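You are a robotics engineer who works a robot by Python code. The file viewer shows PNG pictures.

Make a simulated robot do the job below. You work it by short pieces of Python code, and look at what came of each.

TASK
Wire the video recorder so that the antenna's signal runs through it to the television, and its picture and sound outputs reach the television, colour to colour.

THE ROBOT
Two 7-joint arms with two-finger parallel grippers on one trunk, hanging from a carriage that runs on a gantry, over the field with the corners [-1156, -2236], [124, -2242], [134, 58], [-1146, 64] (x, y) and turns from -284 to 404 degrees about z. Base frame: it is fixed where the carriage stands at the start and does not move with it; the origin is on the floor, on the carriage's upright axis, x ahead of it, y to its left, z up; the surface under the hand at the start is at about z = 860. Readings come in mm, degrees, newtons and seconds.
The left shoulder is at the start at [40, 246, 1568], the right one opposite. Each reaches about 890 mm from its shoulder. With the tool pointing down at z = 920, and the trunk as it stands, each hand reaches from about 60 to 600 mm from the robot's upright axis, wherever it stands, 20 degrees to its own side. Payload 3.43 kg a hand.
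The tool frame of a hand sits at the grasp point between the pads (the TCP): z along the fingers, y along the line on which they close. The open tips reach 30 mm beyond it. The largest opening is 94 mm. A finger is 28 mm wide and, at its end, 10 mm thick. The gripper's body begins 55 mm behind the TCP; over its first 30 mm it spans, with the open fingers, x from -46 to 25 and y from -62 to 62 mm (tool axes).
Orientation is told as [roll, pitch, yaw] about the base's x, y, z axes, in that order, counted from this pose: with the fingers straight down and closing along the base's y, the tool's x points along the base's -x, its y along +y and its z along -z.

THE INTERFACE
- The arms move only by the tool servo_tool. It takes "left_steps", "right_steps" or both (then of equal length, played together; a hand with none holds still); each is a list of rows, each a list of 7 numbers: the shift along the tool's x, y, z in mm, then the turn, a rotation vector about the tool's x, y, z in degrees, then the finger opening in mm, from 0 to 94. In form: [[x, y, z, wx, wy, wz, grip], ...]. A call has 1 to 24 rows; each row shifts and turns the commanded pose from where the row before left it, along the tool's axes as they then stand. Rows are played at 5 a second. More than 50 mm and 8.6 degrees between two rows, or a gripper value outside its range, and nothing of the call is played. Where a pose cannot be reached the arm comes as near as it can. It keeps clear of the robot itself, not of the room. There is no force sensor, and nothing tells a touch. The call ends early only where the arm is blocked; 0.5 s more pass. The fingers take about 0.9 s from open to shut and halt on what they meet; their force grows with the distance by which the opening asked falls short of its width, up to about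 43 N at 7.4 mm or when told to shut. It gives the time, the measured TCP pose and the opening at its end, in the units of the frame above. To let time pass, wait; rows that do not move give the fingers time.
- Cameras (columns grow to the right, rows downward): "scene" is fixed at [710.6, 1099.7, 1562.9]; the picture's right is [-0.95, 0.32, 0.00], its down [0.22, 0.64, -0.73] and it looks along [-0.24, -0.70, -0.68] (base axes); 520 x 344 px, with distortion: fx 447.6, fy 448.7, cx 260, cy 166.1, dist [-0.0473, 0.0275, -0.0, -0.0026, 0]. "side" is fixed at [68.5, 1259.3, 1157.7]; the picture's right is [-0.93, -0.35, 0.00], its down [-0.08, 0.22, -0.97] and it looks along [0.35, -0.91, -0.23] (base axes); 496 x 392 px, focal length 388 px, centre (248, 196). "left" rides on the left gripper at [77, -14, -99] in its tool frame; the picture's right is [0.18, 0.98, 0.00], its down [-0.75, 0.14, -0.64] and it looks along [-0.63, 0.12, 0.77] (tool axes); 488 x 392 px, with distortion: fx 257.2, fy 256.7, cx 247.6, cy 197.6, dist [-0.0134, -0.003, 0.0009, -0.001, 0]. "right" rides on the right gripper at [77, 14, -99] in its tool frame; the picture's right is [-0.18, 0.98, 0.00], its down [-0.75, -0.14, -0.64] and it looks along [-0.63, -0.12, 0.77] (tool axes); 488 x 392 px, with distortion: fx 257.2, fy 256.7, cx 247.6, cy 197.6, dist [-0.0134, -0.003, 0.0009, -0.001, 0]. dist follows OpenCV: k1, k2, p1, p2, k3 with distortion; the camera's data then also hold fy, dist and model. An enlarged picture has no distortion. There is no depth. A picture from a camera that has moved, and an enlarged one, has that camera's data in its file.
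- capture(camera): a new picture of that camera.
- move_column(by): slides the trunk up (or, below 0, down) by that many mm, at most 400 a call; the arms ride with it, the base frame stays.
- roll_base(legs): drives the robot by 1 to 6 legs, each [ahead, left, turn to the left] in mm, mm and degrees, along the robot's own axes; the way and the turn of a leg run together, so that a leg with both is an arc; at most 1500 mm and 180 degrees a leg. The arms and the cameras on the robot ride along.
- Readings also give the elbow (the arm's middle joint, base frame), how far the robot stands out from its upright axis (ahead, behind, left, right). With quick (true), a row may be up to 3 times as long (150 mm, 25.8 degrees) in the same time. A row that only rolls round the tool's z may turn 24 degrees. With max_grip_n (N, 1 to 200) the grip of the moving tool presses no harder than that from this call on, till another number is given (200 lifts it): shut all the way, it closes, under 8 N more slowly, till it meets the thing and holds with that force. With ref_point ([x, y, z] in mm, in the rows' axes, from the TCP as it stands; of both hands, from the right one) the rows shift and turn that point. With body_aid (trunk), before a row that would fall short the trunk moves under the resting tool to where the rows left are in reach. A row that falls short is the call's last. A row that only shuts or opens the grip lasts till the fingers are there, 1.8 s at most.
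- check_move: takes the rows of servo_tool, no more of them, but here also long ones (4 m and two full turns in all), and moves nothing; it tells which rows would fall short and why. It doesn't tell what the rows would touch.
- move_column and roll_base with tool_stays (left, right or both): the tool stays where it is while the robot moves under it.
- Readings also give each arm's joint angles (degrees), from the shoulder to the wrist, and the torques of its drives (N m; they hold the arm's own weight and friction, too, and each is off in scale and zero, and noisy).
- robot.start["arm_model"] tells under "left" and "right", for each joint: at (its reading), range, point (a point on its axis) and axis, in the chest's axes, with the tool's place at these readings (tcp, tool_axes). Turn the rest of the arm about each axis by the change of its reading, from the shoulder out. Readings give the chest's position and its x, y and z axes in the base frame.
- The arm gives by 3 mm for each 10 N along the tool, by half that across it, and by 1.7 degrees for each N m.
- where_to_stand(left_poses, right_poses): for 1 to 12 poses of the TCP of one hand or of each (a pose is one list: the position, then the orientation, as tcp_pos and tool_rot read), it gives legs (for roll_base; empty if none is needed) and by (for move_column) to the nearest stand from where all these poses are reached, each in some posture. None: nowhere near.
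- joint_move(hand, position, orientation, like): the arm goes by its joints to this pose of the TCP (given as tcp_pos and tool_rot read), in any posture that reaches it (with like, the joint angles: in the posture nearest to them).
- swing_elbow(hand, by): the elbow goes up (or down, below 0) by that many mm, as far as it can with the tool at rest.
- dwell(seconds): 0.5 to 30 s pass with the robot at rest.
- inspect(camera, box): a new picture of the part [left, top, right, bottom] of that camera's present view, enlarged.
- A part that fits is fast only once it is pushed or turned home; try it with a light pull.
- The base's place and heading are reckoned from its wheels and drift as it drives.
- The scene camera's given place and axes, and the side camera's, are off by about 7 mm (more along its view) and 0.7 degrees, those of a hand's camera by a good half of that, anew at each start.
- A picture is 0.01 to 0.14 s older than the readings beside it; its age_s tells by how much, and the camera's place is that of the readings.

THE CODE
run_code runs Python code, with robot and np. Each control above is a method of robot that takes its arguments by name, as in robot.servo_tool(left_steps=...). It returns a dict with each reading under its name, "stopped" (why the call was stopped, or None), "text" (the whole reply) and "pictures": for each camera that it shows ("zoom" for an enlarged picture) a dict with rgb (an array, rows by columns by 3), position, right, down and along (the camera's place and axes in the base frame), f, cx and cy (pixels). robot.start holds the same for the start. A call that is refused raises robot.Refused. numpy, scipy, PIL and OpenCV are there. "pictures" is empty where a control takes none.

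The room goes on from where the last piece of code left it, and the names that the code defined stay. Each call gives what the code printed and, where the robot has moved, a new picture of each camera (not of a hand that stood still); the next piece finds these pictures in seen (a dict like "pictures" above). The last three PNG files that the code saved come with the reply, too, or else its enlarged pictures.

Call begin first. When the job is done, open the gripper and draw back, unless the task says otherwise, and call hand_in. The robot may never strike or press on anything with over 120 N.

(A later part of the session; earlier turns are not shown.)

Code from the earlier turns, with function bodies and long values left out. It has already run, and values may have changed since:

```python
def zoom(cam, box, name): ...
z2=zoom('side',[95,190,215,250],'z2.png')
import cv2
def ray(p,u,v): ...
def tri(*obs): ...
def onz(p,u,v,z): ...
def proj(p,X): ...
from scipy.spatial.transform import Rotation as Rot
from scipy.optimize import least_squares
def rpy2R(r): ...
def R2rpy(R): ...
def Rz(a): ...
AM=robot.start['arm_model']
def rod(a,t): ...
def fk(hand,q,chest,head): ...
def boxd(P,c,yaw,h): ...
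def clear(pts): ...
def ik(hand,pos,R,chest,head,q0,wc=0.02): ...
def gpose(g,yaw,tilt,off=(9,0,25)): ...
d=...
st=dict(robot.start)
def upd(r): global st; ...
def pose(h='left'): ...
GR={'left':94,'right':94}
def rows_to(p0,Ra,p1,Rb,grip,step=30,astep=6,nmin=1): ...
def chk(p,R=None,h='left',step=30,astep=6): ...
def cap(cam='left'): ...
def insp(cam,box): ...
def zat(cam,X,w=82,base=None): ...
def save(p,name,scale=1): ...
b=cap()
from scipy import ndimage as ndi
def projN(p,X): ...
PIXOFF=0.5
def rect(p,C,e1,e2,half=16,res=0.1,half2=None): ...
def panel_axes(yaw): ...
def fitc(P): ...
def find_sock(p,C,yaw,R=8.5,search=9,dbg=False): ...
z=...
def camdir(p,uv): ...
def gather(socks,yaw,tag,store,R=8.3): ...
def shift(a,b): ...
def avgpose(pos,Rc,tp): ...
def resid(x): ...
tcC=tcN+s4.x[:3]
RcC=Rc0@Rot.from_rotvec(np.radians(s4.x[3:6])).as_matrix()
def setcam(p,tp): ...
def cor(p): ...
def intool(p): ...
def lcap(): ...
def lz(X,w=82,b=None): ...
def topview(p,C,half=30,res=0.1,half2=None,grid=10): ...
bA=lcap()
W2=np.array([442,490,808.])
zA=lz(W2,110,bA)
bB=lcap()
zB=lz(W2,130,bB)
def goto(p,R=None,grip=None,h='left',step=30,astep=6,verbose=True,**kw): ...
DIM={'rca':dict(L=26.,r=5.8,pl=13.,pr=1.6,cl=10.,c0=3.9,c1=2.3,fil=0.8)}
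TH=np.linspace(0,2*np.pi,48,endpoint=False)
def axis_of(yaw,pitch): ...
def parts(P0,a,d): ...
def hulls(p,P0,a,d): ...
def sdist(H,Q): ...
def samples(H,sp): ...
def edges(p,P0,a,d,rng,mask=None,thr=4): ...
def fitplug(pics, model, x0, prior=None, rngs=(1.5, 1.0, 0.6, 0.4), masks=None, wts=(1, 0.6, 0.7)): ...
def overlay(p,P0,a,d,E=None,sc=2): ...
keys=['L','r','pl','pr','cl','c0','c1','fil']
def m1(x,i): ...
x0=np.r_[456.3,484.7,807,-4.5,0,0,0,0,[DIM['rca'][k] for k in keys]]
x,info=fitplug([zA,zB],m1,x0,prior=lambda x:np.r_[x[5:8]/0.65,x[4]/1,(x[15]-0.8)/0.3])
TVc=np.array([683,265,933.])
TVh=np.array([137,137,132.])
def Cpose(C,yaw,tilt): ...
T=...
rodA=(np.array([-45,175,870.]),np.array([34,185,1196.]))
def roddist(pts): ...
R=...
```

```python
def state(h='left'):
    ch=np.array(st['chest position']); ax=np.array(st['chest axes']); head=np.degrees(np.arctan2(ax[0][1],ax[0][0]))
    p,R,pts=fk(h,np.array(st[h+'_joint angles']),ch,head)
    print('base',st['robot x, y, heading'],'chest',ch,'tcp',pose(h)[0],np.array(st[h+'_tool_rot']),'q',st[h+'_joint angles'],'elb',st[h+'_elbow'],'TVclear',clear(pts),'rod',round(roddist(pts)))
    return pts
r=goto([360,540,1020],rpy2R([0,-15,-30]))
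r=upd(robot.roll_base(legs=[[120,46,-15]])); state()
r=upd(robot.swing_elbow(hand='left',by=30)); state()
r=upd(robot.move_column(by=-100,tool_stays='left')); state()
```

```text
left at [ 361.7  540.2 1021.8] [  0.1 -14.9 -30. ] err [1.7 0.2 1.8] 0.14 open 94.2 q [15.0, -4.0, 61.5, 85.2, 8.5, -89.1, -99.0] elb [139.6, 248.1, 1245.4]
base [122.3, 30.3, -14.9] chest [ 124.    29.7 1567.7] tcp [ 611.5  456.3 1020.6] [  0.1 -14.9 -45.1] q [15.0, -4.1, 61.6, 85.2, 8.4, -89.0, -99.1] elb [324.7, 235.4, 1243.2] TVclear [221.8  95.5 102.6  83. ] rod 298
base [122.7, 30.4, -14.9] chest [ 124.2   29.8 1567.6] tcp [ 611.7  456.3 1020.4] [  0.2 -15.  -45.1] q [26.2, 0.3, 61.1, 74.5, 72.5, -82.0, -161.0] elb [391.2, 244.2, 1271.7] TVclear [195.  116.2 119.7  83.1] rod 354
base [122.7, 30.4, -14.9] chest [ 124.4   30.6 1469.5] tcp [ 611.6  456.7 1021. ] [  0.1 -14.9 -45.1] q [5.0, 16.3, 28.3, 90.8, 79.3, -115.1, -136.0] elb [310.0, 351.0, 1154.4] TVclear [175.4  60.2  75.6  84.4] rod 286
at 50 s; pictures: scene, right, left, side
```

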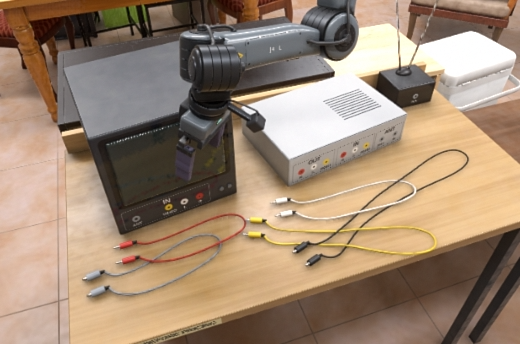

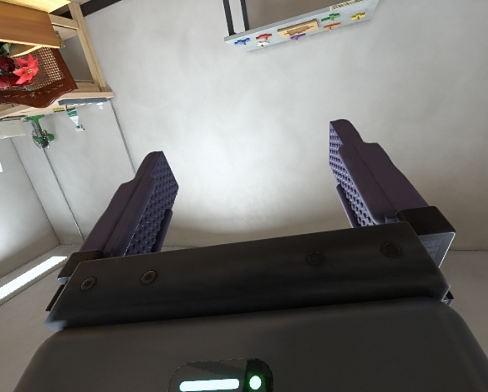

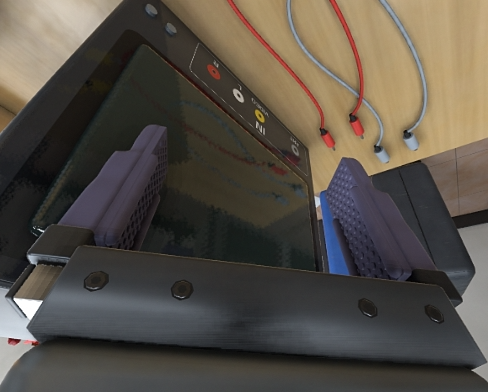

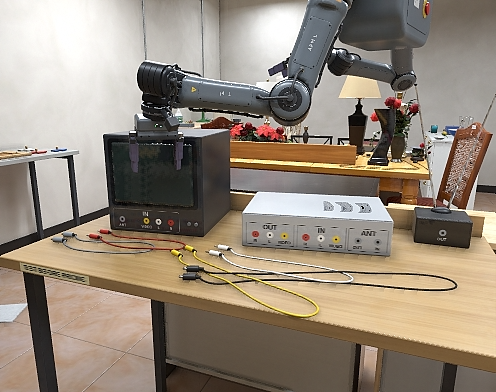

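```python
r=goto([600,560,980],rpy2R([0,-20,-60]))
state()
za=insp('side',[95,190,215,250]); print('TV shift px',shift(z2['rgb'][140:235,70:440],za['rgb'][140:235,70:440]))
VCc=np.array([253,262,843.]); VCh=np.array([177,117,42.5])
ANc=np.array([-55,180,835.]); ANh=np.array([58,42,35.])
def handpts(p,R,op):
    P=[]
    for s in (-1,1):
        for x in (-14,14):
            for z,t in ((30,10),(0,14),(-45,18)): P+= [[x,s*(op/2+t),z],[x,s*op/2,z]]
        for z in (-55,-85): P+=[[-20,s*62,z],[25,s*62,z],[-46,s*30,z],[25,s*20,z]]
        P+=[[97,-14+s*16,-99],[77,-14+s*16,-78],[77,-14+s*16,-120],[-40,s*25,-120]]
    return p+np.array(P,float)@R.T
def handclear(p,R,op):
    P=handpts(p,R,op)
    return np.array([boxd(P,TVc,8.5,TVh).min(),boxd(P,VCc,10.3,VCh).min(),boxd(P,ANc,0,ANh).min(),P[:,2].min()-801])
print(handclear(*pose(),94))
```

```text
left at [600.9 560.1 980.2] [ -0.2 -20.  -59.8] err [0.9 0.1 0.2] 0.23 open 94.2 q [18.8, 15.0, 60.0, 72.4, 45.8, -104.4, -150.4] elb [370.8, 335.5, 1169.8]
base [122.7, 30.4, -14.9] chest [ 125.    30.7 1468.8] tcp [600.9 560.1 980.2] [ -0.2 -20.  -59.8] q [18.8, 15.0, 60.0, 72.4, 45.8, -104.4, -150.4] elb [370.8, 335.5, 1169.8] TVclear [130.6  76.1 132.5 173.8] rod 312
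TV shift px ((0.5074556959019958, 0.005613653999624546), 0.9919347025023566)
[124.2 200.5 634.5 146. ]
at 52 s; pictures: scene, left, side, 174_zoom.png
```

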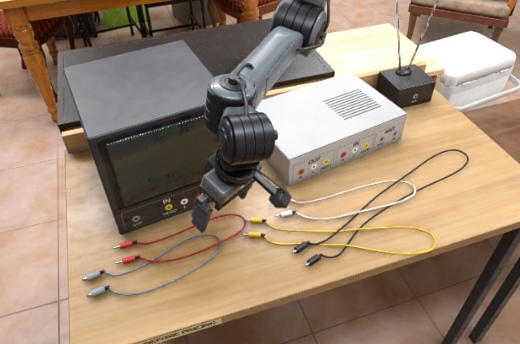

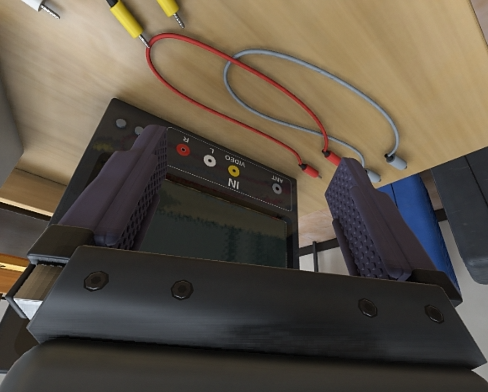

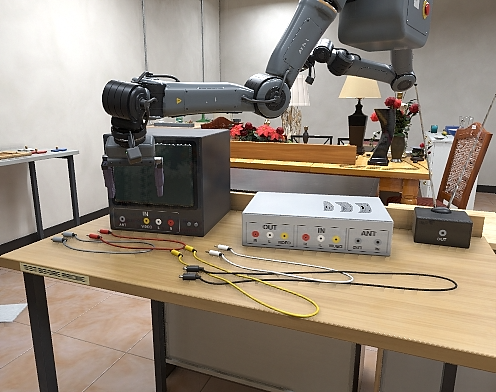

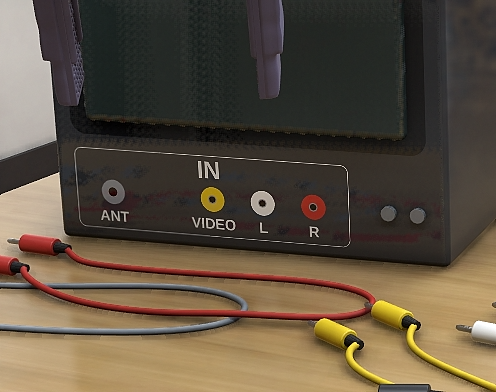

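```python
def armpts(h='left'):
    ch=np.array(st['chest position']); ax=np.array(st['chest axes']); head=np.degrees(np.arctan2(ax[0][1],ax[0][0]))
    return fk(h,np.array(st[h+'_joint angles']),ch,head)[2]
def goto(p,R=None,grip=None,h='left',step=25,astep=6,verbose=True,hmin=12,amin=22,chunk=3,**kw):
    p0,Ra=pose(h); p=np.array(p,float)
    if R is None: R=Ra
    g=GR[h] if grip is None else grip
    rv=Rot.from_matrix(Ra.T@R).as_rotvec()
    hc=np.array([handclear(p0+t*(p-p0),Ra@Rot.from_rotvec(rv*t).as_matrix(),g) for t in np.linspace(0,1,21)])
    if (hc.min(0)<np.minimum(hmin,hc[0]-1.5)).any(): raise RuntimeError('not played: hand clearance %s'%hc.min(0))
    rows=rows_to(p0,Ra,p,R,g,step,astep)
    crow=rows if len(rows)<=24 else rows_to(p0,Ra,p,R,g,1e9,1e9,nmin=24)
    t=robot.check_move(**{h+'_steps':crow})['text']
    if 'every row is in reach' not in t: raise RuntimeError('not played: '+t)
    GR[h]=g; i=0; pts=armpts(h); c0=min(clear(pts).min(),roddist(pts)-75)
    while i<len(rows):
        n=chunk if c0>55 else 1
        if c0>110: n=2*chunk
        r=upd(robot.servo_tool(**{h+'_steps':rows[i:i+n]},**kw)); i+=n
        if r.get('stopped') or 'out of reach' in r['text']: raise RuntimeError(r['text'])
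        pts=armpts(h); c1=min(clear(pts).min(),roddist(pts)-75)
        if c1<amin and c1<c0-0.5 and i<len(rows): state(); raise RuntimeError('halted: arm clearance %.0f'%c1)
        c0=c1
    if verbose: state(h)
    return r
r=upd(robot.roll_base(legs=[[-5,22,0]])); state()
r=goto([650,540,920],rpy2R([0,-25,-75]))
TS={'tA':np.array([756,419,836.]),'tV':np.array([685,408,836.]),'tL':np.array([650,403,836.]),'tR':np.array([614.5,398,836.])}
OT=[]
print(gather(TS,-81.5,0,OT,R=8.4))
```

```text
base [123.8, 54.8, -14.8] chest [ 125.5   51.7 1468.3] tcp [600.6 583.7 979.1] [ -0.1 -20.  -59.8] q [18.8, 15.0, 60.0, 72.4, 45.8, -104.4, -150.4] elb [369.5, 357.3, 1168.4] TVclear [127.3  84.6 149.9 194.1] rod 320
base [123.8, 55.0, -14.8] chest [ 125.1   53.1 1468.8] tcp [649.5 539.3 920.2] [  0.  -24.9 -75. ] q [27.9, 15.9, 65.5, 53.6, 27.3, -94.0, -150.1] elb [417.2, 352.9, 1195.0] TVclear [111.6  60.1 113.3 155.5] rod 335
{'tA': array([762.8, 420. , 840.3]), 'tV': array([690.6, 408.8, 839.8]), 'tL': array([654.8, 403.7, 839.7])}
at 55 s; pictures: scene, right, left, side, 182_zoom.png, 183_zoom.png, 184_zoom.png
```

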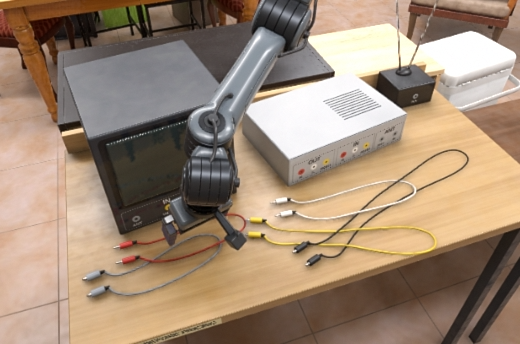

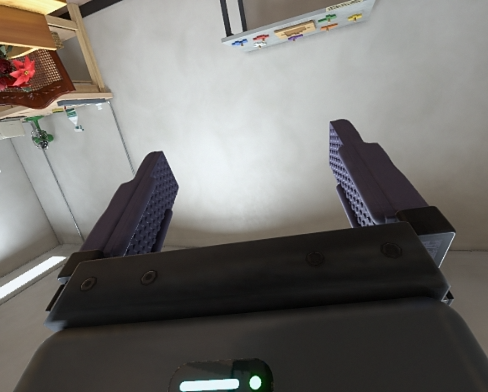

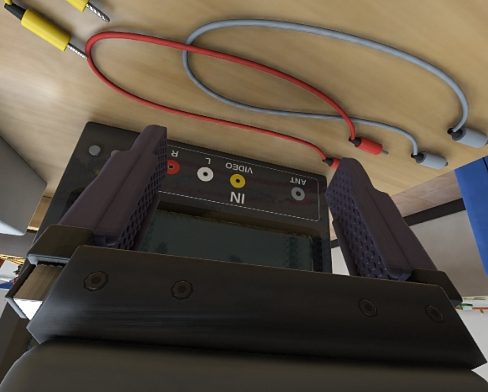

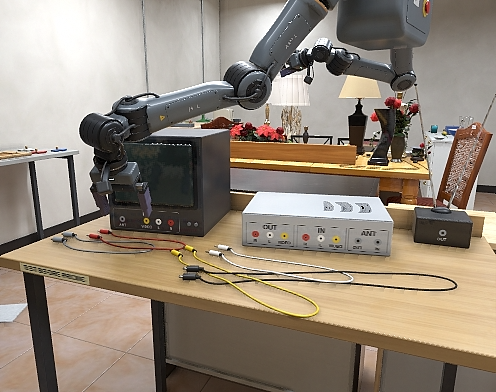

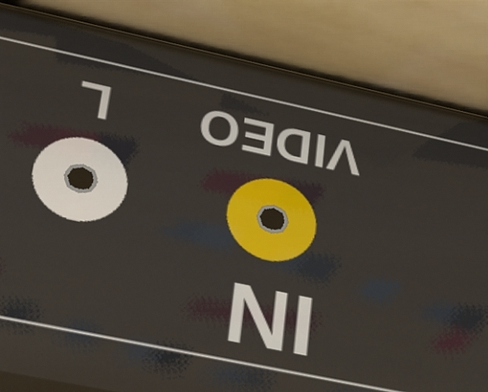

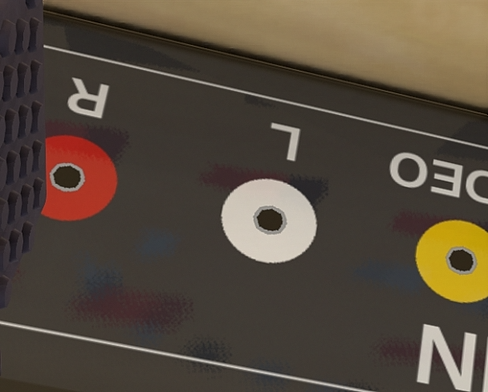

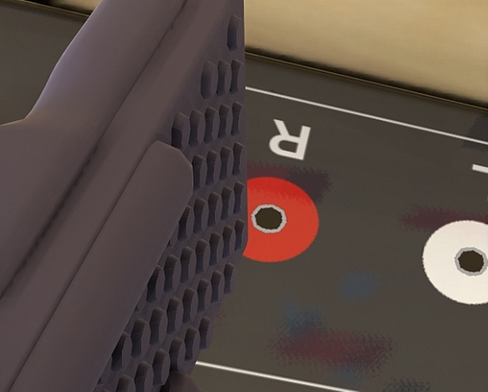

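```python
TS={'tA':np.array([760,415,836.]),'tV':np.array([689,404,836.]),'tL':np.array([653.5,399,836.]),'tR':np.array([618,394,836.])}
for i,(p,o) in enumerate([([655,470,885],[0,-25,-81]),([690,470,885],[0,-28,-81]),([610,480,885],[0,-25,-55])]):
    goto(p,rpy2R(o)); print(gather(TS,-81.5,i+1,OT,R=8.5))
def bundle(OB,spacing=None):
    nm=sorted(set(o['n'] for o in OB)); tg=sorted(set(o['tag'] for o in OB)); k=3*len(nm)
    for o in OB: o['ap']=avgpose(o['pos'],o['Rc'],o['pose'])
    def f(x):
        P=x[:k].reshape(-1,3); E=x[k:].reshape(-1,6); out=[]
        for o in OB:
            p,R=o['ap']; e=E[tg.index(o['tag'])]; p=p+e[:3]; R=Rot.from_rotvec(np.radians(e[3:])).as_matrix()@R
            c=(R@RcC).T@(P[nm.index(o['n'])]-(p+R@tcC)); out+=list((c[:2]/c[2]-o['xy'])*c[2]/0.025)
            out.append((o['r']*c[2]/(o['Rc'][:,2]@(o['X']-o['pos']))-8.56)/0.05)
        for a,b,d in (spacing or []): out.append((np.linalg.norm(P[nm.index(a)]-P[nm.index(b)])-d)/0.03)
        return np.r_[out,(E/np.array([.5,.5,.5,.1,.1,.1])).ravel(),(P[:,2]-P[:,2].mean())/0.05]
    x0=np.r_[np.concatenate([np.mean([o['X'] for o in OB if o['n']==n],0) for n in nm]),np.zeros(6*len(tg))]
    s=least_squares(f,x0); print('chi2',2*s.cost,len(s.fun)-len(x0))
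    return dict(zip(nm,s.x[:k].reshape(-1,3)))
np.set_printoptions(precision=2)
TS=bundle(OT); print(TS); d=TS['tA']-TS['tR']; print(np.degrees(np.arctan2(d[1],d[0])),[np.linalg.norm(TS[a]-TS[b]) for a,b in (('tA','tV'),('tV','tL'),('tL','tR'))])
goto([560,490,900],rpy2R([0,-30,-15]))
b=lcap(); z=lz([680,410,880],200,b); save(z,'z1.png',2); zS=z
```

```text
base [123.8, 55.0, -14.8] chest [ 125.1   53.3 1468.8] tcp [656.3 468.8 883.8] [  0.  -25.  -80.9] q [27.2, 8.8, 63.0, 54.7, 25.1, -90.2, -149.7] elb [404.8, 313.4, 1181.5] TVclear [112.   13.   43.   85.1] rod 328
{'tV': array([692.9, 404.6, 837.3]), 'tL': array([656.1, 399.4, 837.2]), 'tR': array([619.4, 394.2, 837.1])}
base [123.9, 55.0, -14.8] chest [ 125.    52.9 1468.8] tcp [691.7 470.7 886. ] [ -0.3 -27.9 -80.8] q [32.9, 14.8, 64.7, 41.7, 21.8, -86.4, -146.9] elb [433.5, 339.8, 1210.4] TVclear [109.6  30.7  53.5  87. ] rod 341
{'tA': array([765.2, 415.8, 837.7]), 'tV': array([691.7, 404.4, 837.2]), 'tL': array([655.2, 399.2, 837.2])}
base [123.8, 55.0, -14.8] chest [ 125.3   53.2 1468.8] tcp [656.9 475.1 885. ] [ -0.2 -27.  -70.6] q [28.7, 7.7, 68.8, 56.4, 26.4, -88.6, -145.9] elb [413.1, 308.8, 1184.4] TVclear [110.9  16.   51.   94. ] rod 328
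Traceback (most recent call last):
  File "code21", line 4, in <module>
    goto(p,rpy2R(o)); print(gather(TS,-81.5,i+1,OT,R=8.5))
    ~~~~^^^^^^^^^^^^
  File "code20", line 23, in goto
    if c1<amin and c1<c0-0.5 and i<len(rows): state(); raise RuntimeError('halted: arm clearance %.0f'%c1)
                                                       ^^^^^^^^^^^^^^^^^^^^^^^^^^^^^^^^^^^^^^^^^^^^^^^^^^^
RuntimeError: halted: arm clearance 16
at 60 s; pictures: scene, left, side, 199_zoom.png, 200_zoom.png, 201_zoom.png
```

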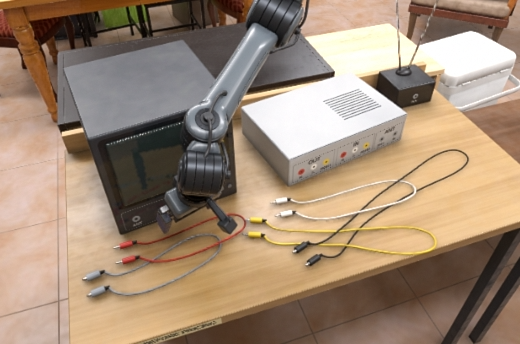

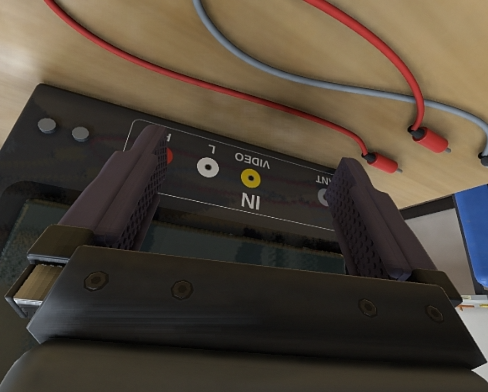

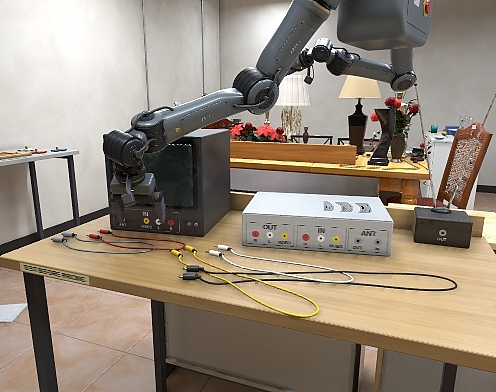

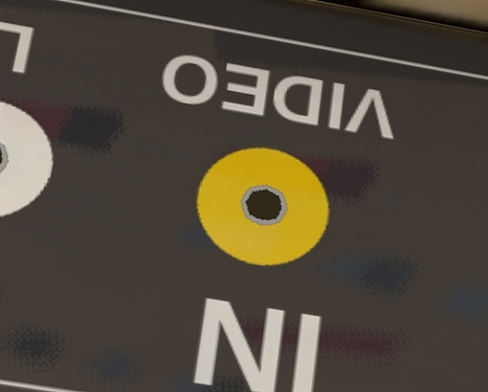

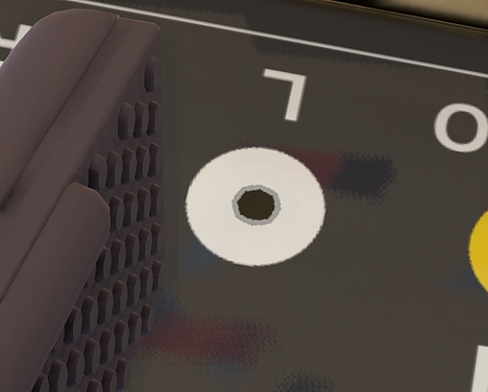

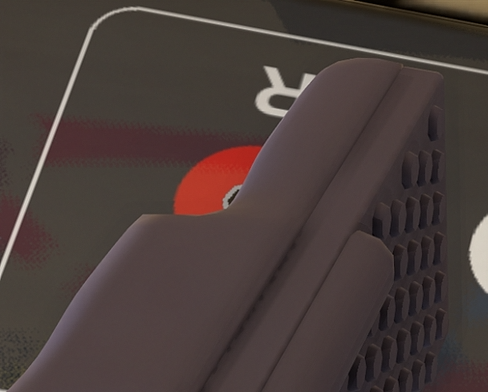

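```python
goto([655,560,930],rpy2R([0,-28,-75]),amin=10)
np.set_printoptions(precision=1)
def headnow():
    ax=np.array(st['chest axes']); return np.degrees(np.arctan2(ax[0][1],ax[0][0]))
def ik5(pos,R,j5,q0=None,chest=None,head=None):
    chest=st['chest position'] if chest is None else chest; head=headnow() if head is None else head
    rg=np.array(AM['left']['range'])
    def f(q):
        p,Rr,pts=fk('left',q,chest,head); return np.r_[p-pos,200*Rot.from_matrix(Rr@R.T).as_rotvec(),0.2*(q[4]-j5)]
    q0=np.array([15,30,30,50,j5,-60,-60.]) if q0 is None else q0
    s=least_squares(f,np.clip(q0,rg[:,0]+1,rg[:,1]-1),bounds=(rg[:,0],rg[:,1]),max_nfev=60); pts=fk('left',s.x,chest,head)[2]
    return s.x,np.linalg.norm(s.fun[:6]),clear(pts),pts[3]
for j5 in (-70,-45,-20):
    print(j5,ik5(np.array([600,560,930.]),rpy2R([0,-28,-75]),j5))
    for C in ((686,430,831),(614,420,831)): print('     ',ik5(*Cpose(C,-81.5,28),j5))
```

```text
base [123.8, 55.0, -14.8] chest [ 125.    52.8 1468.8] tcp [654.8 560.1 931.2] [ -0.2 -28.  -74.8] q [29.4, 20.0, 68.6, 49.1, 20.8, -95.7, -146.2] elb [419.5, 376.2, 1205.8] TVclear [114.8  81.5 143.1 179.8] rod 340
-70 (array([  6.2,  61. , -15.1,  45. , -70. ,  12.5, -12.8]), np.float64(5.291418240220347e-13), array([279. , 236.5, 209.7, 188. ]), array([ 349.9,  550. , 1301.6]))
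      (array([ 31.4,  33.9,  30.2,  10.8, -59.7, -48.9, -62.1]), np.float64(0.49201184061186376), array([150. ,  90.3,  68.4,  48.6]), array([ 438.9,  432.8, 1250.3]))
      (array([  7.3,  43.1,  -3.7,  49.9, -70. , -11.1, -17.9]), np.float64(2.2055755050459956e-13), array([201.4, 112.7,  69.4,  49.6]), array([ 347.3,  485.9, 1225.8]))
-45 (array([  25.1,   17. ,   88.6,   56.9,  -45. , -101.8,  -97.2]), np.float64(7.39847079415144e-13), array([119.7,  93.5, 184.4, 188. ]), array([ 390.3,  370. , 1184. ]))
      (array([ 25.4,  19.7,  60. ,  33.8, -45. , -76.2, -83. ]), np.float64(3.9138979733605257e-13), array([116.6,  38.3,  68.7,  48.8]), array([ 405.7,  377.1, 1195.8]))
      (array([ 20.4,   3.4,  75.8,  60.5, -45. , -90.8, -92.8]), np.float64(4.1694612354793845e-13), array([137.2,  20.9,  65.6,  49.6]), array([ 360.7,  296.7, 1156.2]))
-20 (array([  24.3,   13.8,   82.7,   62.5,  -20. , -101.9, -117.6]), np.float64(1.2571705898424126e-11), array([119.5,  81.5, 164.3, 188. ]), array([ 387.3,  352. , 1177.3]))
      (array([  26.9,   12. ,   65.7,   44.2,  -20. ,  -84. , -108.5]), np.float64(4.2164186073312507e-13), array([112. ,   7.2,  50.7,  48.8]), array([ 406.2,  334. , 1184.5]))
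      (array([  21.1,   -0.3,   73.4,   65.6,  -20. ,  -92.5, -114.9]), np.float64(6.149999849232852e-13), array([140.2,   0.3,  38.8,  49.6]), array([ 360.4,  273.8, 1155.8]))
at 62 s; pictures: scene, left, side
```

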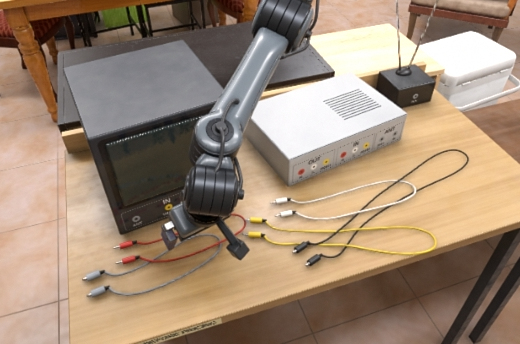

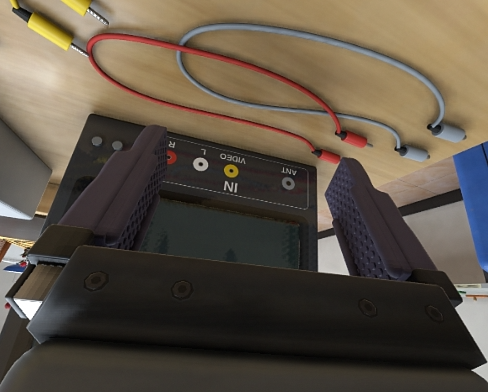

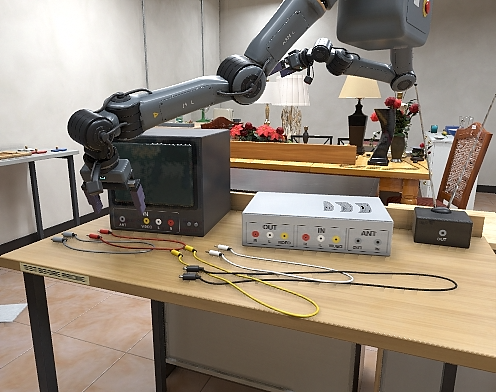

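```python
goto([450,570,960],rpy2R([0,-28,-60]))
q,e,c,el=ik5(np.array([450,570,960.]),rpy2R([0,-28,-60]),-55,q0=np.array([-10,60,-10,70,-55,0,0.])); print(q,e,c,el)
r=upd(robot.joint_move(hand='left',position=[450,570,960],orientation=[0,-28,-60],like=[float(x) for x in q])); state()
goto([610,540,900],rpy2R([0,-28,-75]))
goto([610,480,885],rpy2R([0,-25,-60]))
print(gather(TS,-81.5,3,OT,R=8.5))
```

```text
base [123.8, 55.0, -14.8] chest [ 125.3   53.  1468.8] tcp [450.3 568.7 960.3] [  0.7 -28.  -60.7] q [13.3, 1.8, 86.2, 91.0, 22.1, -113.2, -151.4] elb [312.9, 298.4, 1141.4] TVclear [171.9 131.4 182.2 225. ] rod 280
[-58.5  53.4  34.3  86.7 -55.   11.1   9.5] 2.4346832977237913e-13 [420.6 289.7 252.1 226.2] [ 159.1  591.2 1348.6]
base [123.8, 55.0, -14.8] chest [ 125.2   53.1 1468.5] tcp [450.9 570.5 958.9] [  0.1 -27.7 -59.9] q [-57.6, 52.7, 34.8, 86.6, -56.2, 10.1, 9.0] elb [156.9, 586.2, 1341.2] TVclear [419.4 290.3 251.9 226.1] rod 344
base [123.9, 55.0, -14.8] chest [ 124.9   53.2 1468.5] tcp [607.8 539.8 901.6] [ -0.1 -28.3 -75. ] q [12.7, 58.6, -26.3, 41.0, -65.3, 16.1, -11.6] elb [367.9, 531.4, 1291.6] TVclear [255.5 206.4 187.8 167.8] rod 347
base [123.9, 55.0, -14.8] chest [ 125.3   53.2 1468.5] tcp [613.1 479.6 885.1] [  0.1 -25.  -59.9] q [-5.7, 55.3, -10.0, 65.4, -53.6, -0.4, 13.8] elb [309.3, 541.4, 1267.0] TVclear [278.2 146.2 112.2  96.6] rod 346
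{'tA': array([769.4, 416.4, 836.6]), 'tV': array([695.5, 405. , 836. ]), 'tL': array([658.4, 399.7, 836. ]), 'tR': array([621.6, 394.5, 836. ])}
at 75 s; pictures: scene, left, side, 224_zoom.png, 225_zoom.png, 226_zoom.png
```

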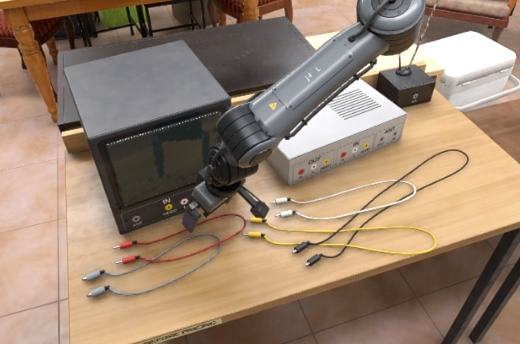

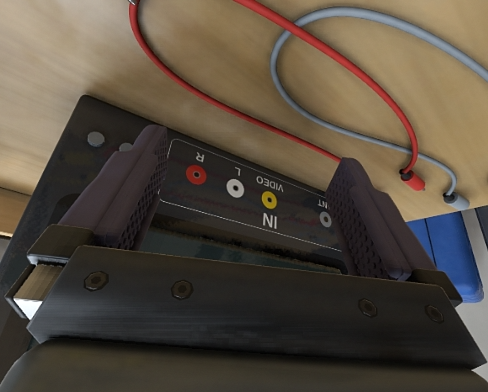

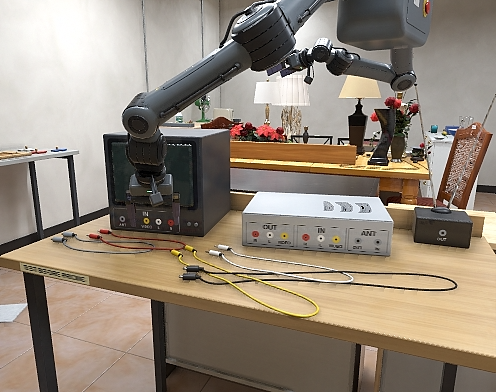

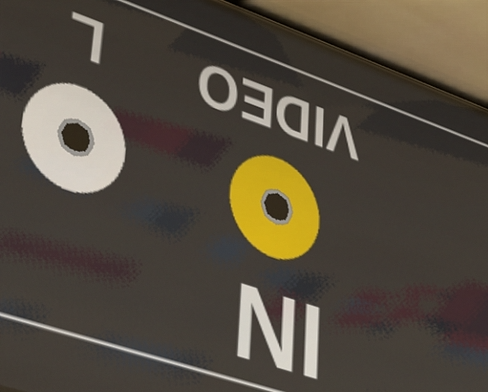

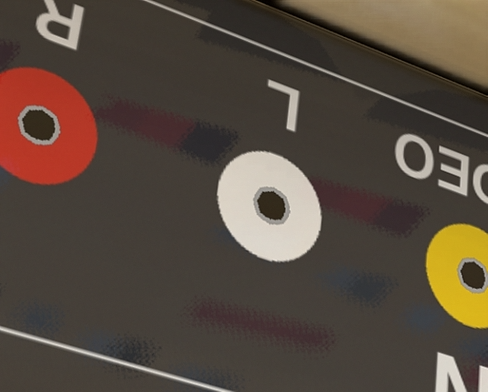

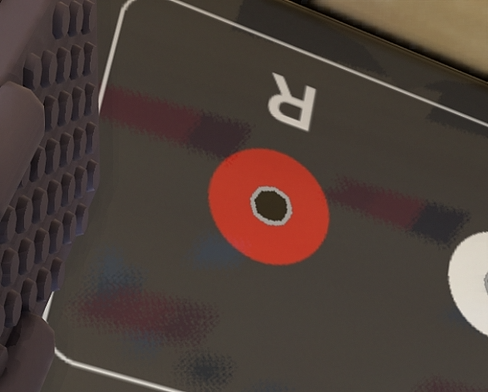

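```python
def bundle(OB,spacing=None):
    nm=sorted(set(o['n'] for o in OB)); tg=sorted(set(o['tag'] for o in OB)); k=3*len(nm)
    for o in OB: o['ap']=avgpose(o['pos'],o['Rc'],o['pose'])
    def f(x):
        P=x[:k].reshape(-1,3); E=x[k:].reshape(-1,6); out=[]
        for o in OB:
            p,R=o['ap']; e=E[tg.index(o['tag'])]; p=p+e[:3]; R=Rot.from_rotvec(np.radians(e[3:])).as_matrix()@R
            c=(R@RcC).T@(P[nm.index(o['n'])]-(p+R@tcC)); out+=list((c[:2]/c[2]-o['xy'])*c[2]/0.025)
            out.append((o['r']*c[2]/(o['Rc'][:,2]@(o['X']-o['pos']))-8.56)/0.05)
        for a,b,d in (spacing or []): out.append((np.linalg.norm(P[nm.index(a)]-P[nm.index(b)])-d)/0.03)
        return np.r_[out,(E/np.array([.5,.5,.5,.1,.1,.1])).ravel(),(P[:,2]-P[:,2].mean())/0.05]
    x0=np.r_[np.concatenate([np.mean([o['X'] for o in OB if o['n']==n],0) for n in nm]),np.zeros(6*len(tg))]
    s=least_squares(f,x0); print('chi2',2*s.cost,len(s.fun)-len(x0)); print(s.x[k:].reshape(-1,6))
    return dict(zip(nm,s.x[:k].reshape(-1,3)))
np.set_printoptions(precision=2)
TS=bundle(OT); print(TS); d=TS['tA']-TS['tR']; print(np.degrees(np.arctan2(d[1],d[0])),[np.linalg.norm(TS[a]-TS[b]) for a,b in (('tA','tV'),('tV','tL'),('tL','tR'))])
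goto([530,480,920],rpy2R([0,-30,-25]))
b=lcap(); z=lz([640,402,880],180,b); save(z,'z1.png',2); zS=z
```

```text
chi2 15.365226746450016 31
[[ 0.91  0.03 -0.17  0.02 -0.08  0.06]
 [ 0.16  0.09  0.16 -0.02  0.09  0.07]
 [-0.56  0.3   0.08  0.02 -0.04 -0.04]
 [-0.52 -0.42 -0.07 -0.01  0.05 -0.08]]
{'tA': array([761.01, 416.85, 836.35]), 'tL': array([653.05, 401.56, 836.33]), 'tR': array([617.45, 396.57, 836.35]), 'tV': array([688.71, 406.61, 836.34])}
8.042751871359895 [np.float64(73.02545876668128), np.float64(36.0147102125355), np.float64(35.95150684741414)]
base [123.8, 55.0, -14.8] chest [ 125.    52.2 1470. ] tcp [528.8 479.5 920.5] [  0.1 -30.1 -25.4] q [-43.3, 42.8, 20.6, 96.9, -36.9, -14.4, 39.9] elb [148.6, 548.7, 1276.0] TVclear [390.78 172.23 116.75  99.5 ] rod 325
at 77 s; pictures: scene, left, side, z1.png
```

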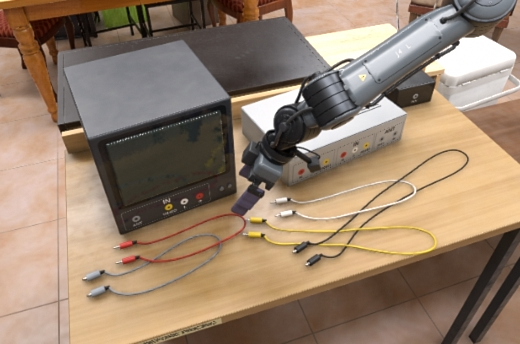

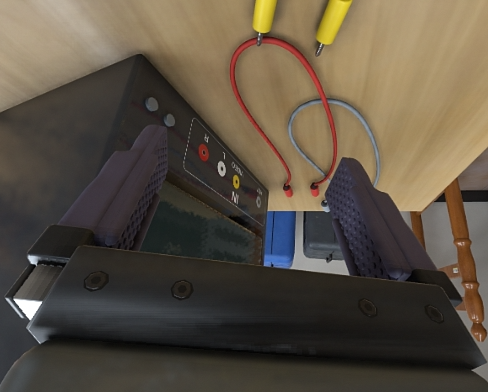

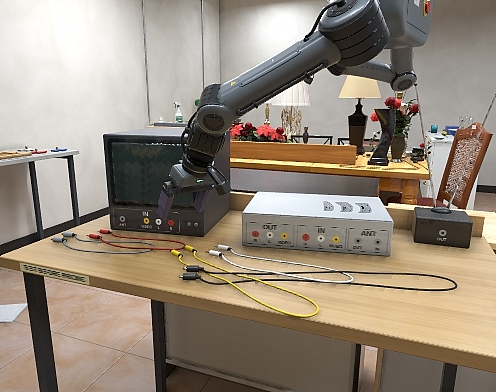

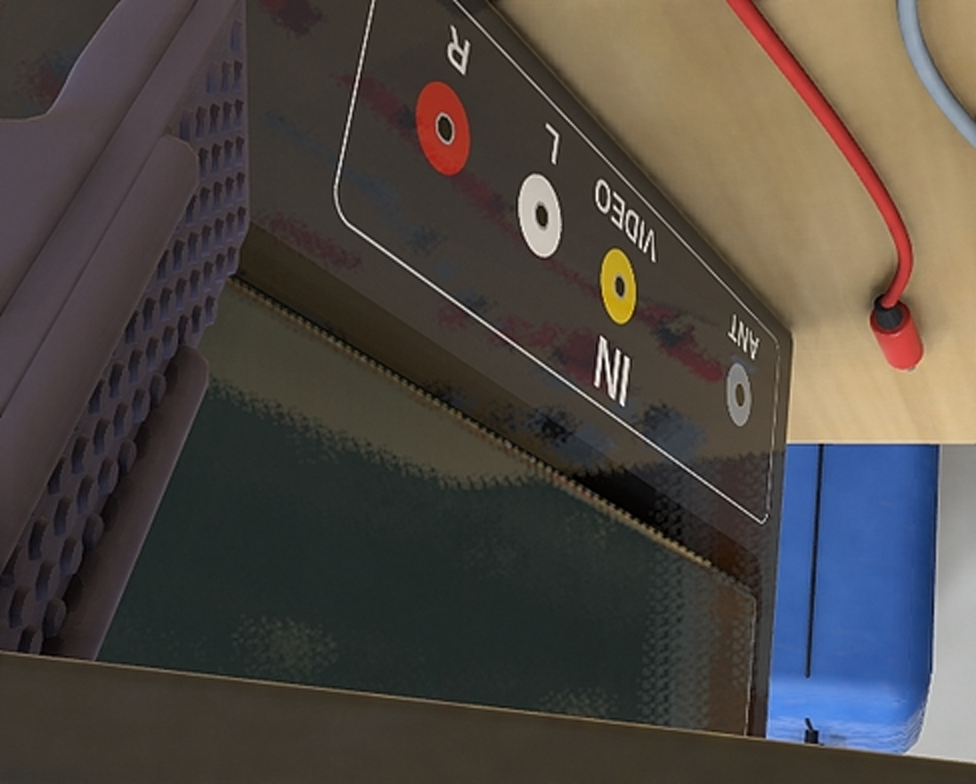

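```python
TVc=np.array([683.,268,933])
goto([470,520,900],rpy2R([0,-27,0]))
def grip(w,n=1,**kw):
    GR['left']=w
    r=upd(robot.servo_tool(left_steps=[[0,0,0,0,0,0,w]]*n,**kw)); return st['left_opening']
FI={}
ims=[]
for w in (60,30,12):
    op=grip(w,2); b=intool(cap()); z=intool(insp('left',[165,95,335,231])); FI[w]=(z,op); print(op)
    im=cv2.resize(z['rgb'],None,fx=2,fy=2,interpolation=cv2.INTER_CUBIC)
    for s in (-1,1):
        P=np.array([[14,s*op/2,-30],[14,s*op/2,30],[-14,s*op/2,30],[-14,s*op/2,-30]]); uv=projN(z,P)
        cv2.polylines(im,[np.round((uv*2-0.5)*16).astype(np.int32)],False,(0,255,0),1,cv2.LINE_AA,4)
    save(im,'z%d.png'%w)
```

```text
base [123.8, 55.0, -14.8] chest [ 124.9   52.1 1470. ] tcp [468.7 520.3 900.6] [  0.1 -27.    0.1] q [-49.5, 31.3, 25.7, 100.4, -29.0, -25.0, 49.4] elb [84.4, 510.6, 1263.8] TVclear [416.14 205.35 150.73 139.38] rod 298
59.8
30.0
11.8
at 83 s; pictures: scene, left, side, z60.png, z30.png, z12.png
```

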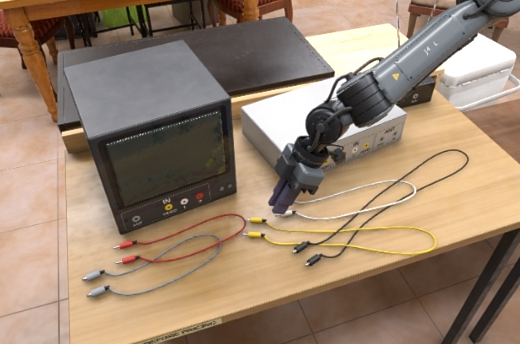

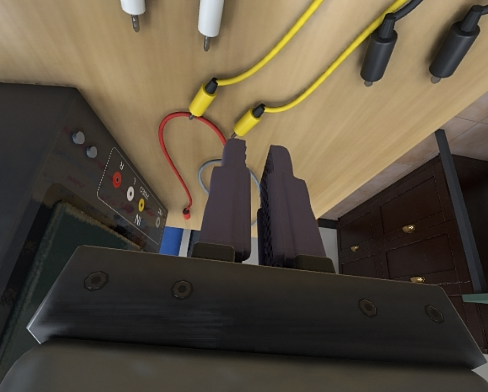

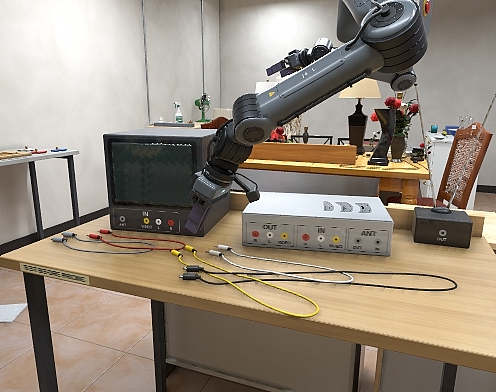

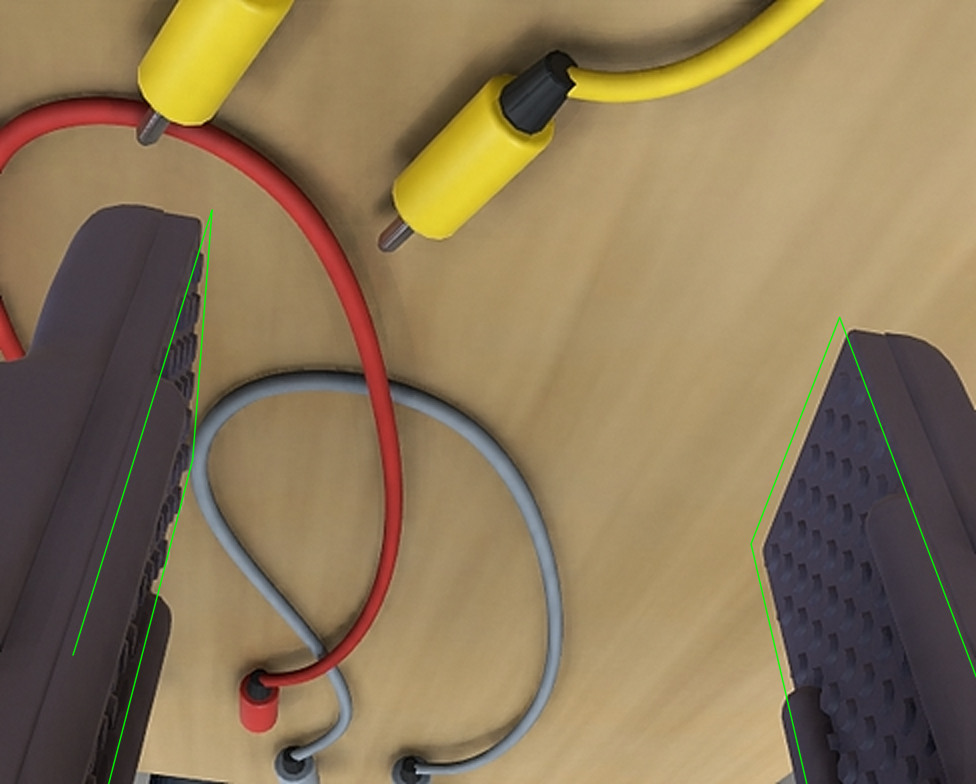

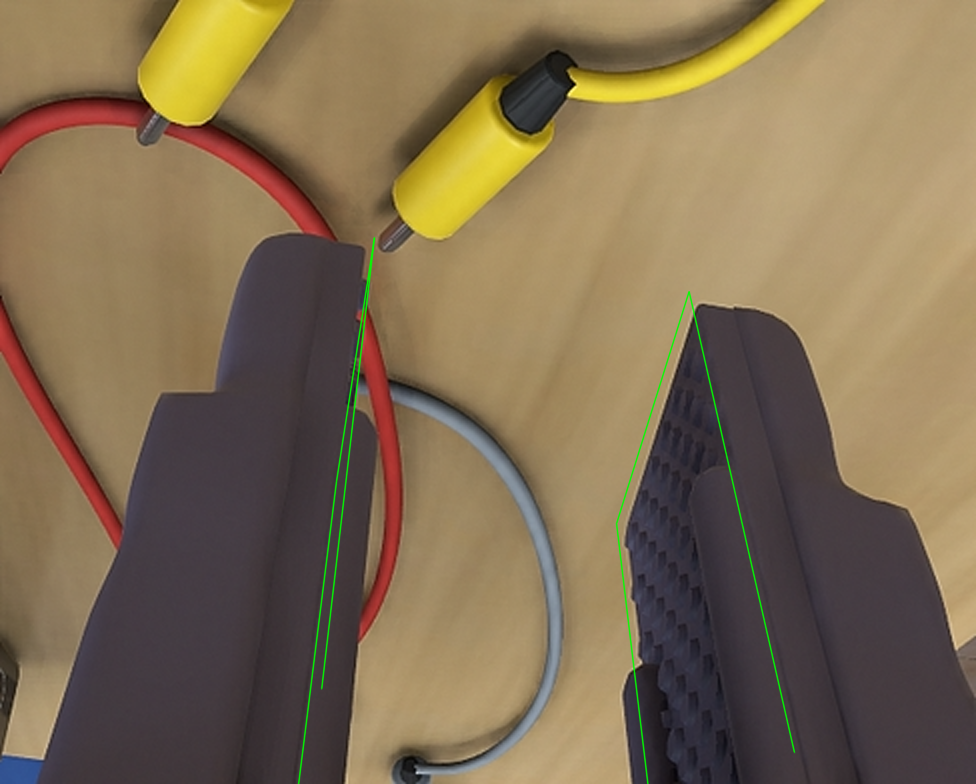

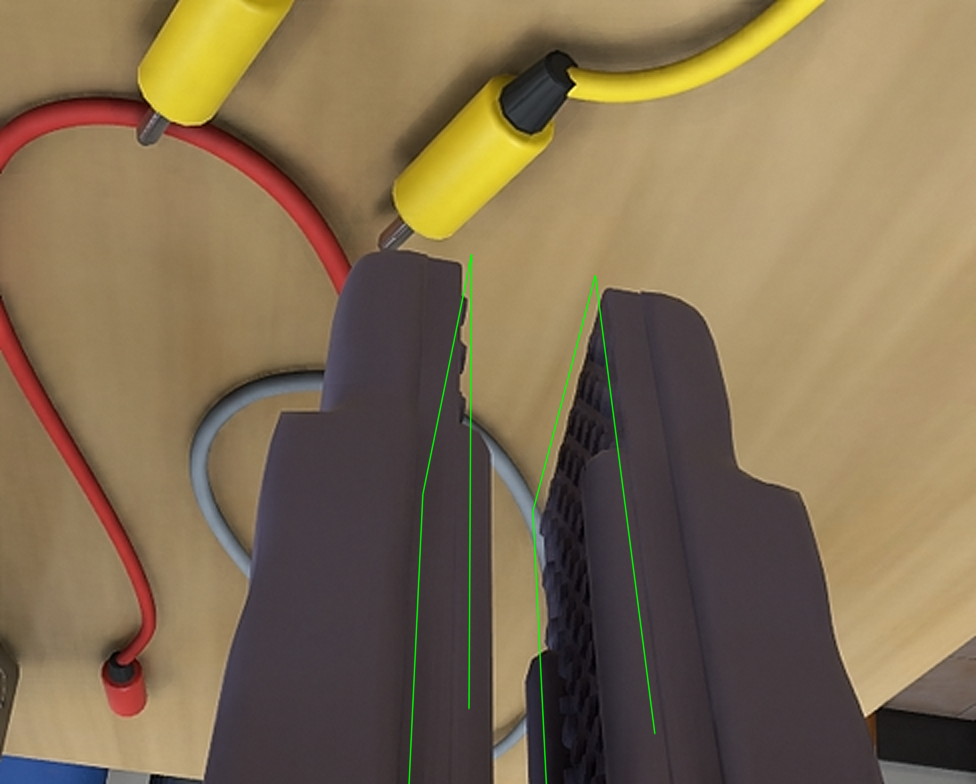

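```python
TAB=801.0
def fmask(p,op,margin=0.6):
    pp,R=p['tool']; m=np.zeros(p['rgb'].shape[:2],np.uint8)
    for s in (-1,1):
        for (y0,y1,z0,z1) in ((0,10.5,-50,29.5),(-1.3,15,-50,13)):
            P=np.array([[x,s*(op/2+y),z] for x in (-14,14) for y in (y0,y1) for z in (z0,z1)],float)
            uv=projN(p,pp+P@R.T); cv2.fillConvexPoly(m,cv2.convexHull(np.round(uv).astype(np.int32)),1)
    k=int(margin*p['f']/140)*2+1
    return cv2.dilate(m,np.ones((k,k),np.uint8))>0
def meas_table(P0,yaw,kind='rca',rngs=(2.5,1.5,0.8,0.4),w=None,name='z1.png',zsd=0.6,psd=1.0):
    d=DIM[kind]; a=axis_of(yaw,0); b=lcap(); C=np.array(P0,float)-11*a
    dist=(C-b['position'])@b['along']
    z=lz(C,w or max(82,257*75/dist),b); z0=TAB+d['r']+0.05
    m=lambda x,i:(x[:3],axis_of(x[3],x[4]),d)
    x,info=fitplug([z],m,np.r_[P0[0],P0[1],z0,yaw,0],prior=lambda x:np.r_[(x[2]-z0)/zsd,x[4]/psd],rngs=rngs,masks=[fmask(z,st['left_opening'])],wts=(1,0.15,0.6))
    pp,R=z['tool']; Pt=R.T@(x[:3]-pp); at=R.T@axis_of(x[3],x[4])
    print('plug',x,'n',info['n'],'med %.3f'%info['med'],'sd',info['sd'],'| tool',Pt,'tilt %.2f yawoff %.2f'%(np.degrees(np.arctan2(-at[2],-at[0])),np.degrees(np.arcsin(at[1]))))
    if name: save(overlay(z,*m(x,0),info['Es'][0]),name)
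    return dict(P=x[:3],yaw=x[3],pitch=x[4],Pt=Pt,at=at,pic=z,tool=(pp,R))
def grasp_pose(P0,yaw,tilt,d=26.,h=0.5):
    C=np.array(P0,float)-d*axis_of(yaw,0); C[2]=TAB+h
    return Cpose(C,yaw,tilt)
grip(32)
b=lcap(); z=lz([525,510,807],150,b); save(topview(z,np.array([525,505,807.]),50,0.125),'z2.png')
```

```text
at 84 s; pictures: scene, left, side, z2.png
```

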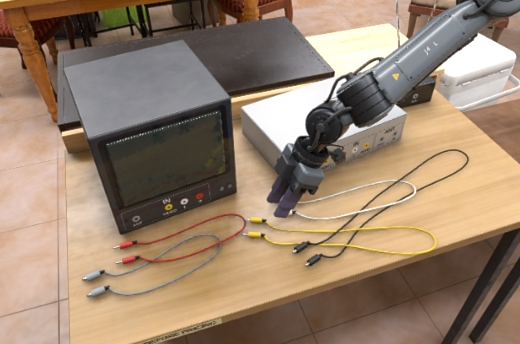

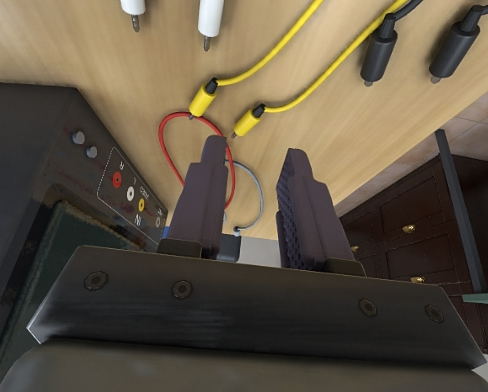

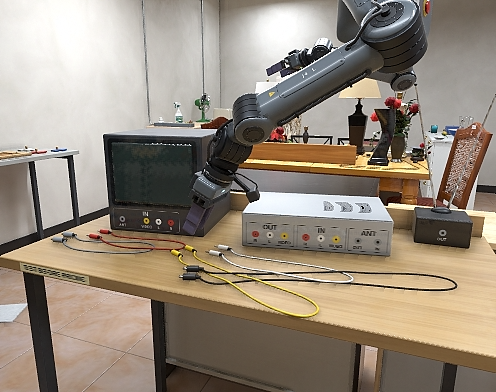

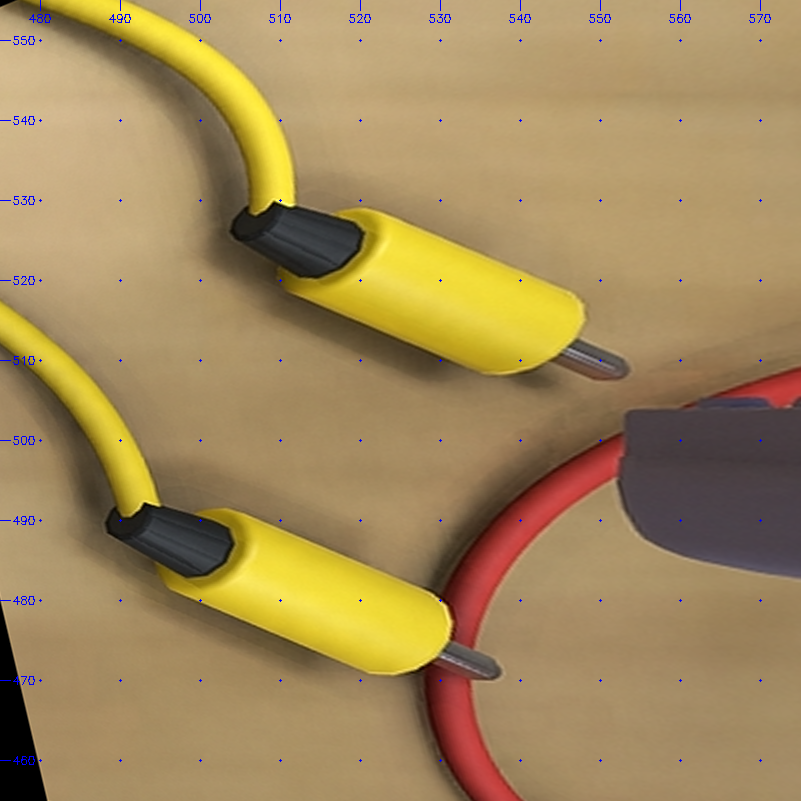

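```python
m=meas_table([540.2,513.8],-21.5)
p,R=grasp_pose(m['P'],m['yaw'],27,h=35); goto(p,R)
m=meas_table(m['P'],m['yaw'],name='z1.png')
p,R=grasp_pose(m['P'],m['yaw'],27,h=8); goto(p,R,hmin=4,step=10)
m=meas_table(m['P'],m['yaw'],name='z2.png')
```

```text
Traceback (most recent call last):
  File "code27", line 2, in <module>
    m=meas_table([540.2,513.8],-21.5)
  File "code26", line 12, in meas_table
    d=DIM[kind]; a=axis_of(yaw,0); b=lcap(); C=np.array(P0,float)-11*a
                                               ~~~~~~~~~~~~~~~~~~^~~~~
ValueError: operands could not be broadcast together with shapes (2,) (3,)
at 84 s; pictures: none, as the robot has not moved
```

```python
m=meas_table([540.2,513.8,807],-21.5)
p,R=grasp_pose(m['P'],m['yaw'],27,h=35); goto(p,R)
m=meas_table(m['P'],m['yaw'],name='z1.png')
p,R=grasp_pose(m['P'],m['yaw'],27,h=8); goto(p,R,hmin=4,step=10)
m=meas_table(m['P'],m['yaw'],name='z2.png')
```

```text
plug [540.17 513.47 807.09 -23.14   0.51] n 182 med 0.021 sd [0.51 0.08 0.38 0.27 0.41] | tool [-22.26  -6.65 115.45] tilt -26.32 yawoff -23.33
base [123.8, 55.0, -14.8] chest [ 124.7   52.1 1470. ] tcp [514.8 523.2 866.4] [ -0.2 -26.9 -23.2] q [-38.2, 42.8, 16.3, 83.3, -35.9, -9.9, 35.1] elb [167.3, 540.2, 1261.0] TVclear [373.19 185.59 149.17 136.38] rod 323
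plug [539.24 513.15 806.96 -22.91   0.27] n 172 med 0.020 sd [0.41 0.13 0.31 0.16 0.41] | tool [ 3.33  1.08 65.7 ] tilt -26.67 yawoff 0.38
base [123.8, 55.0, -14.8] chest [ 124.9   52.2 1470. ] tcp [515.  523.6 842.7] [ -0.2 -27.1 -22.7] q [-34.5, 41.6, 13.1, 78.1, -34.1, -8.7, 32.4] elb [175.5, 531.3, 1244.9] TVclear [359.44 181.55 149.1  136.51] rod 320
plug [539.57 512.83 807.28 -23.01   0.34] n 159 med 0.023 sd [0.45 0.14 0.26 0.17 0.36] | tool [-7.67  0.   44.04] tilt -26.71 yawoff -0.20
at 86 s; pictures: scene, left, side, z1.png, z2.png
```

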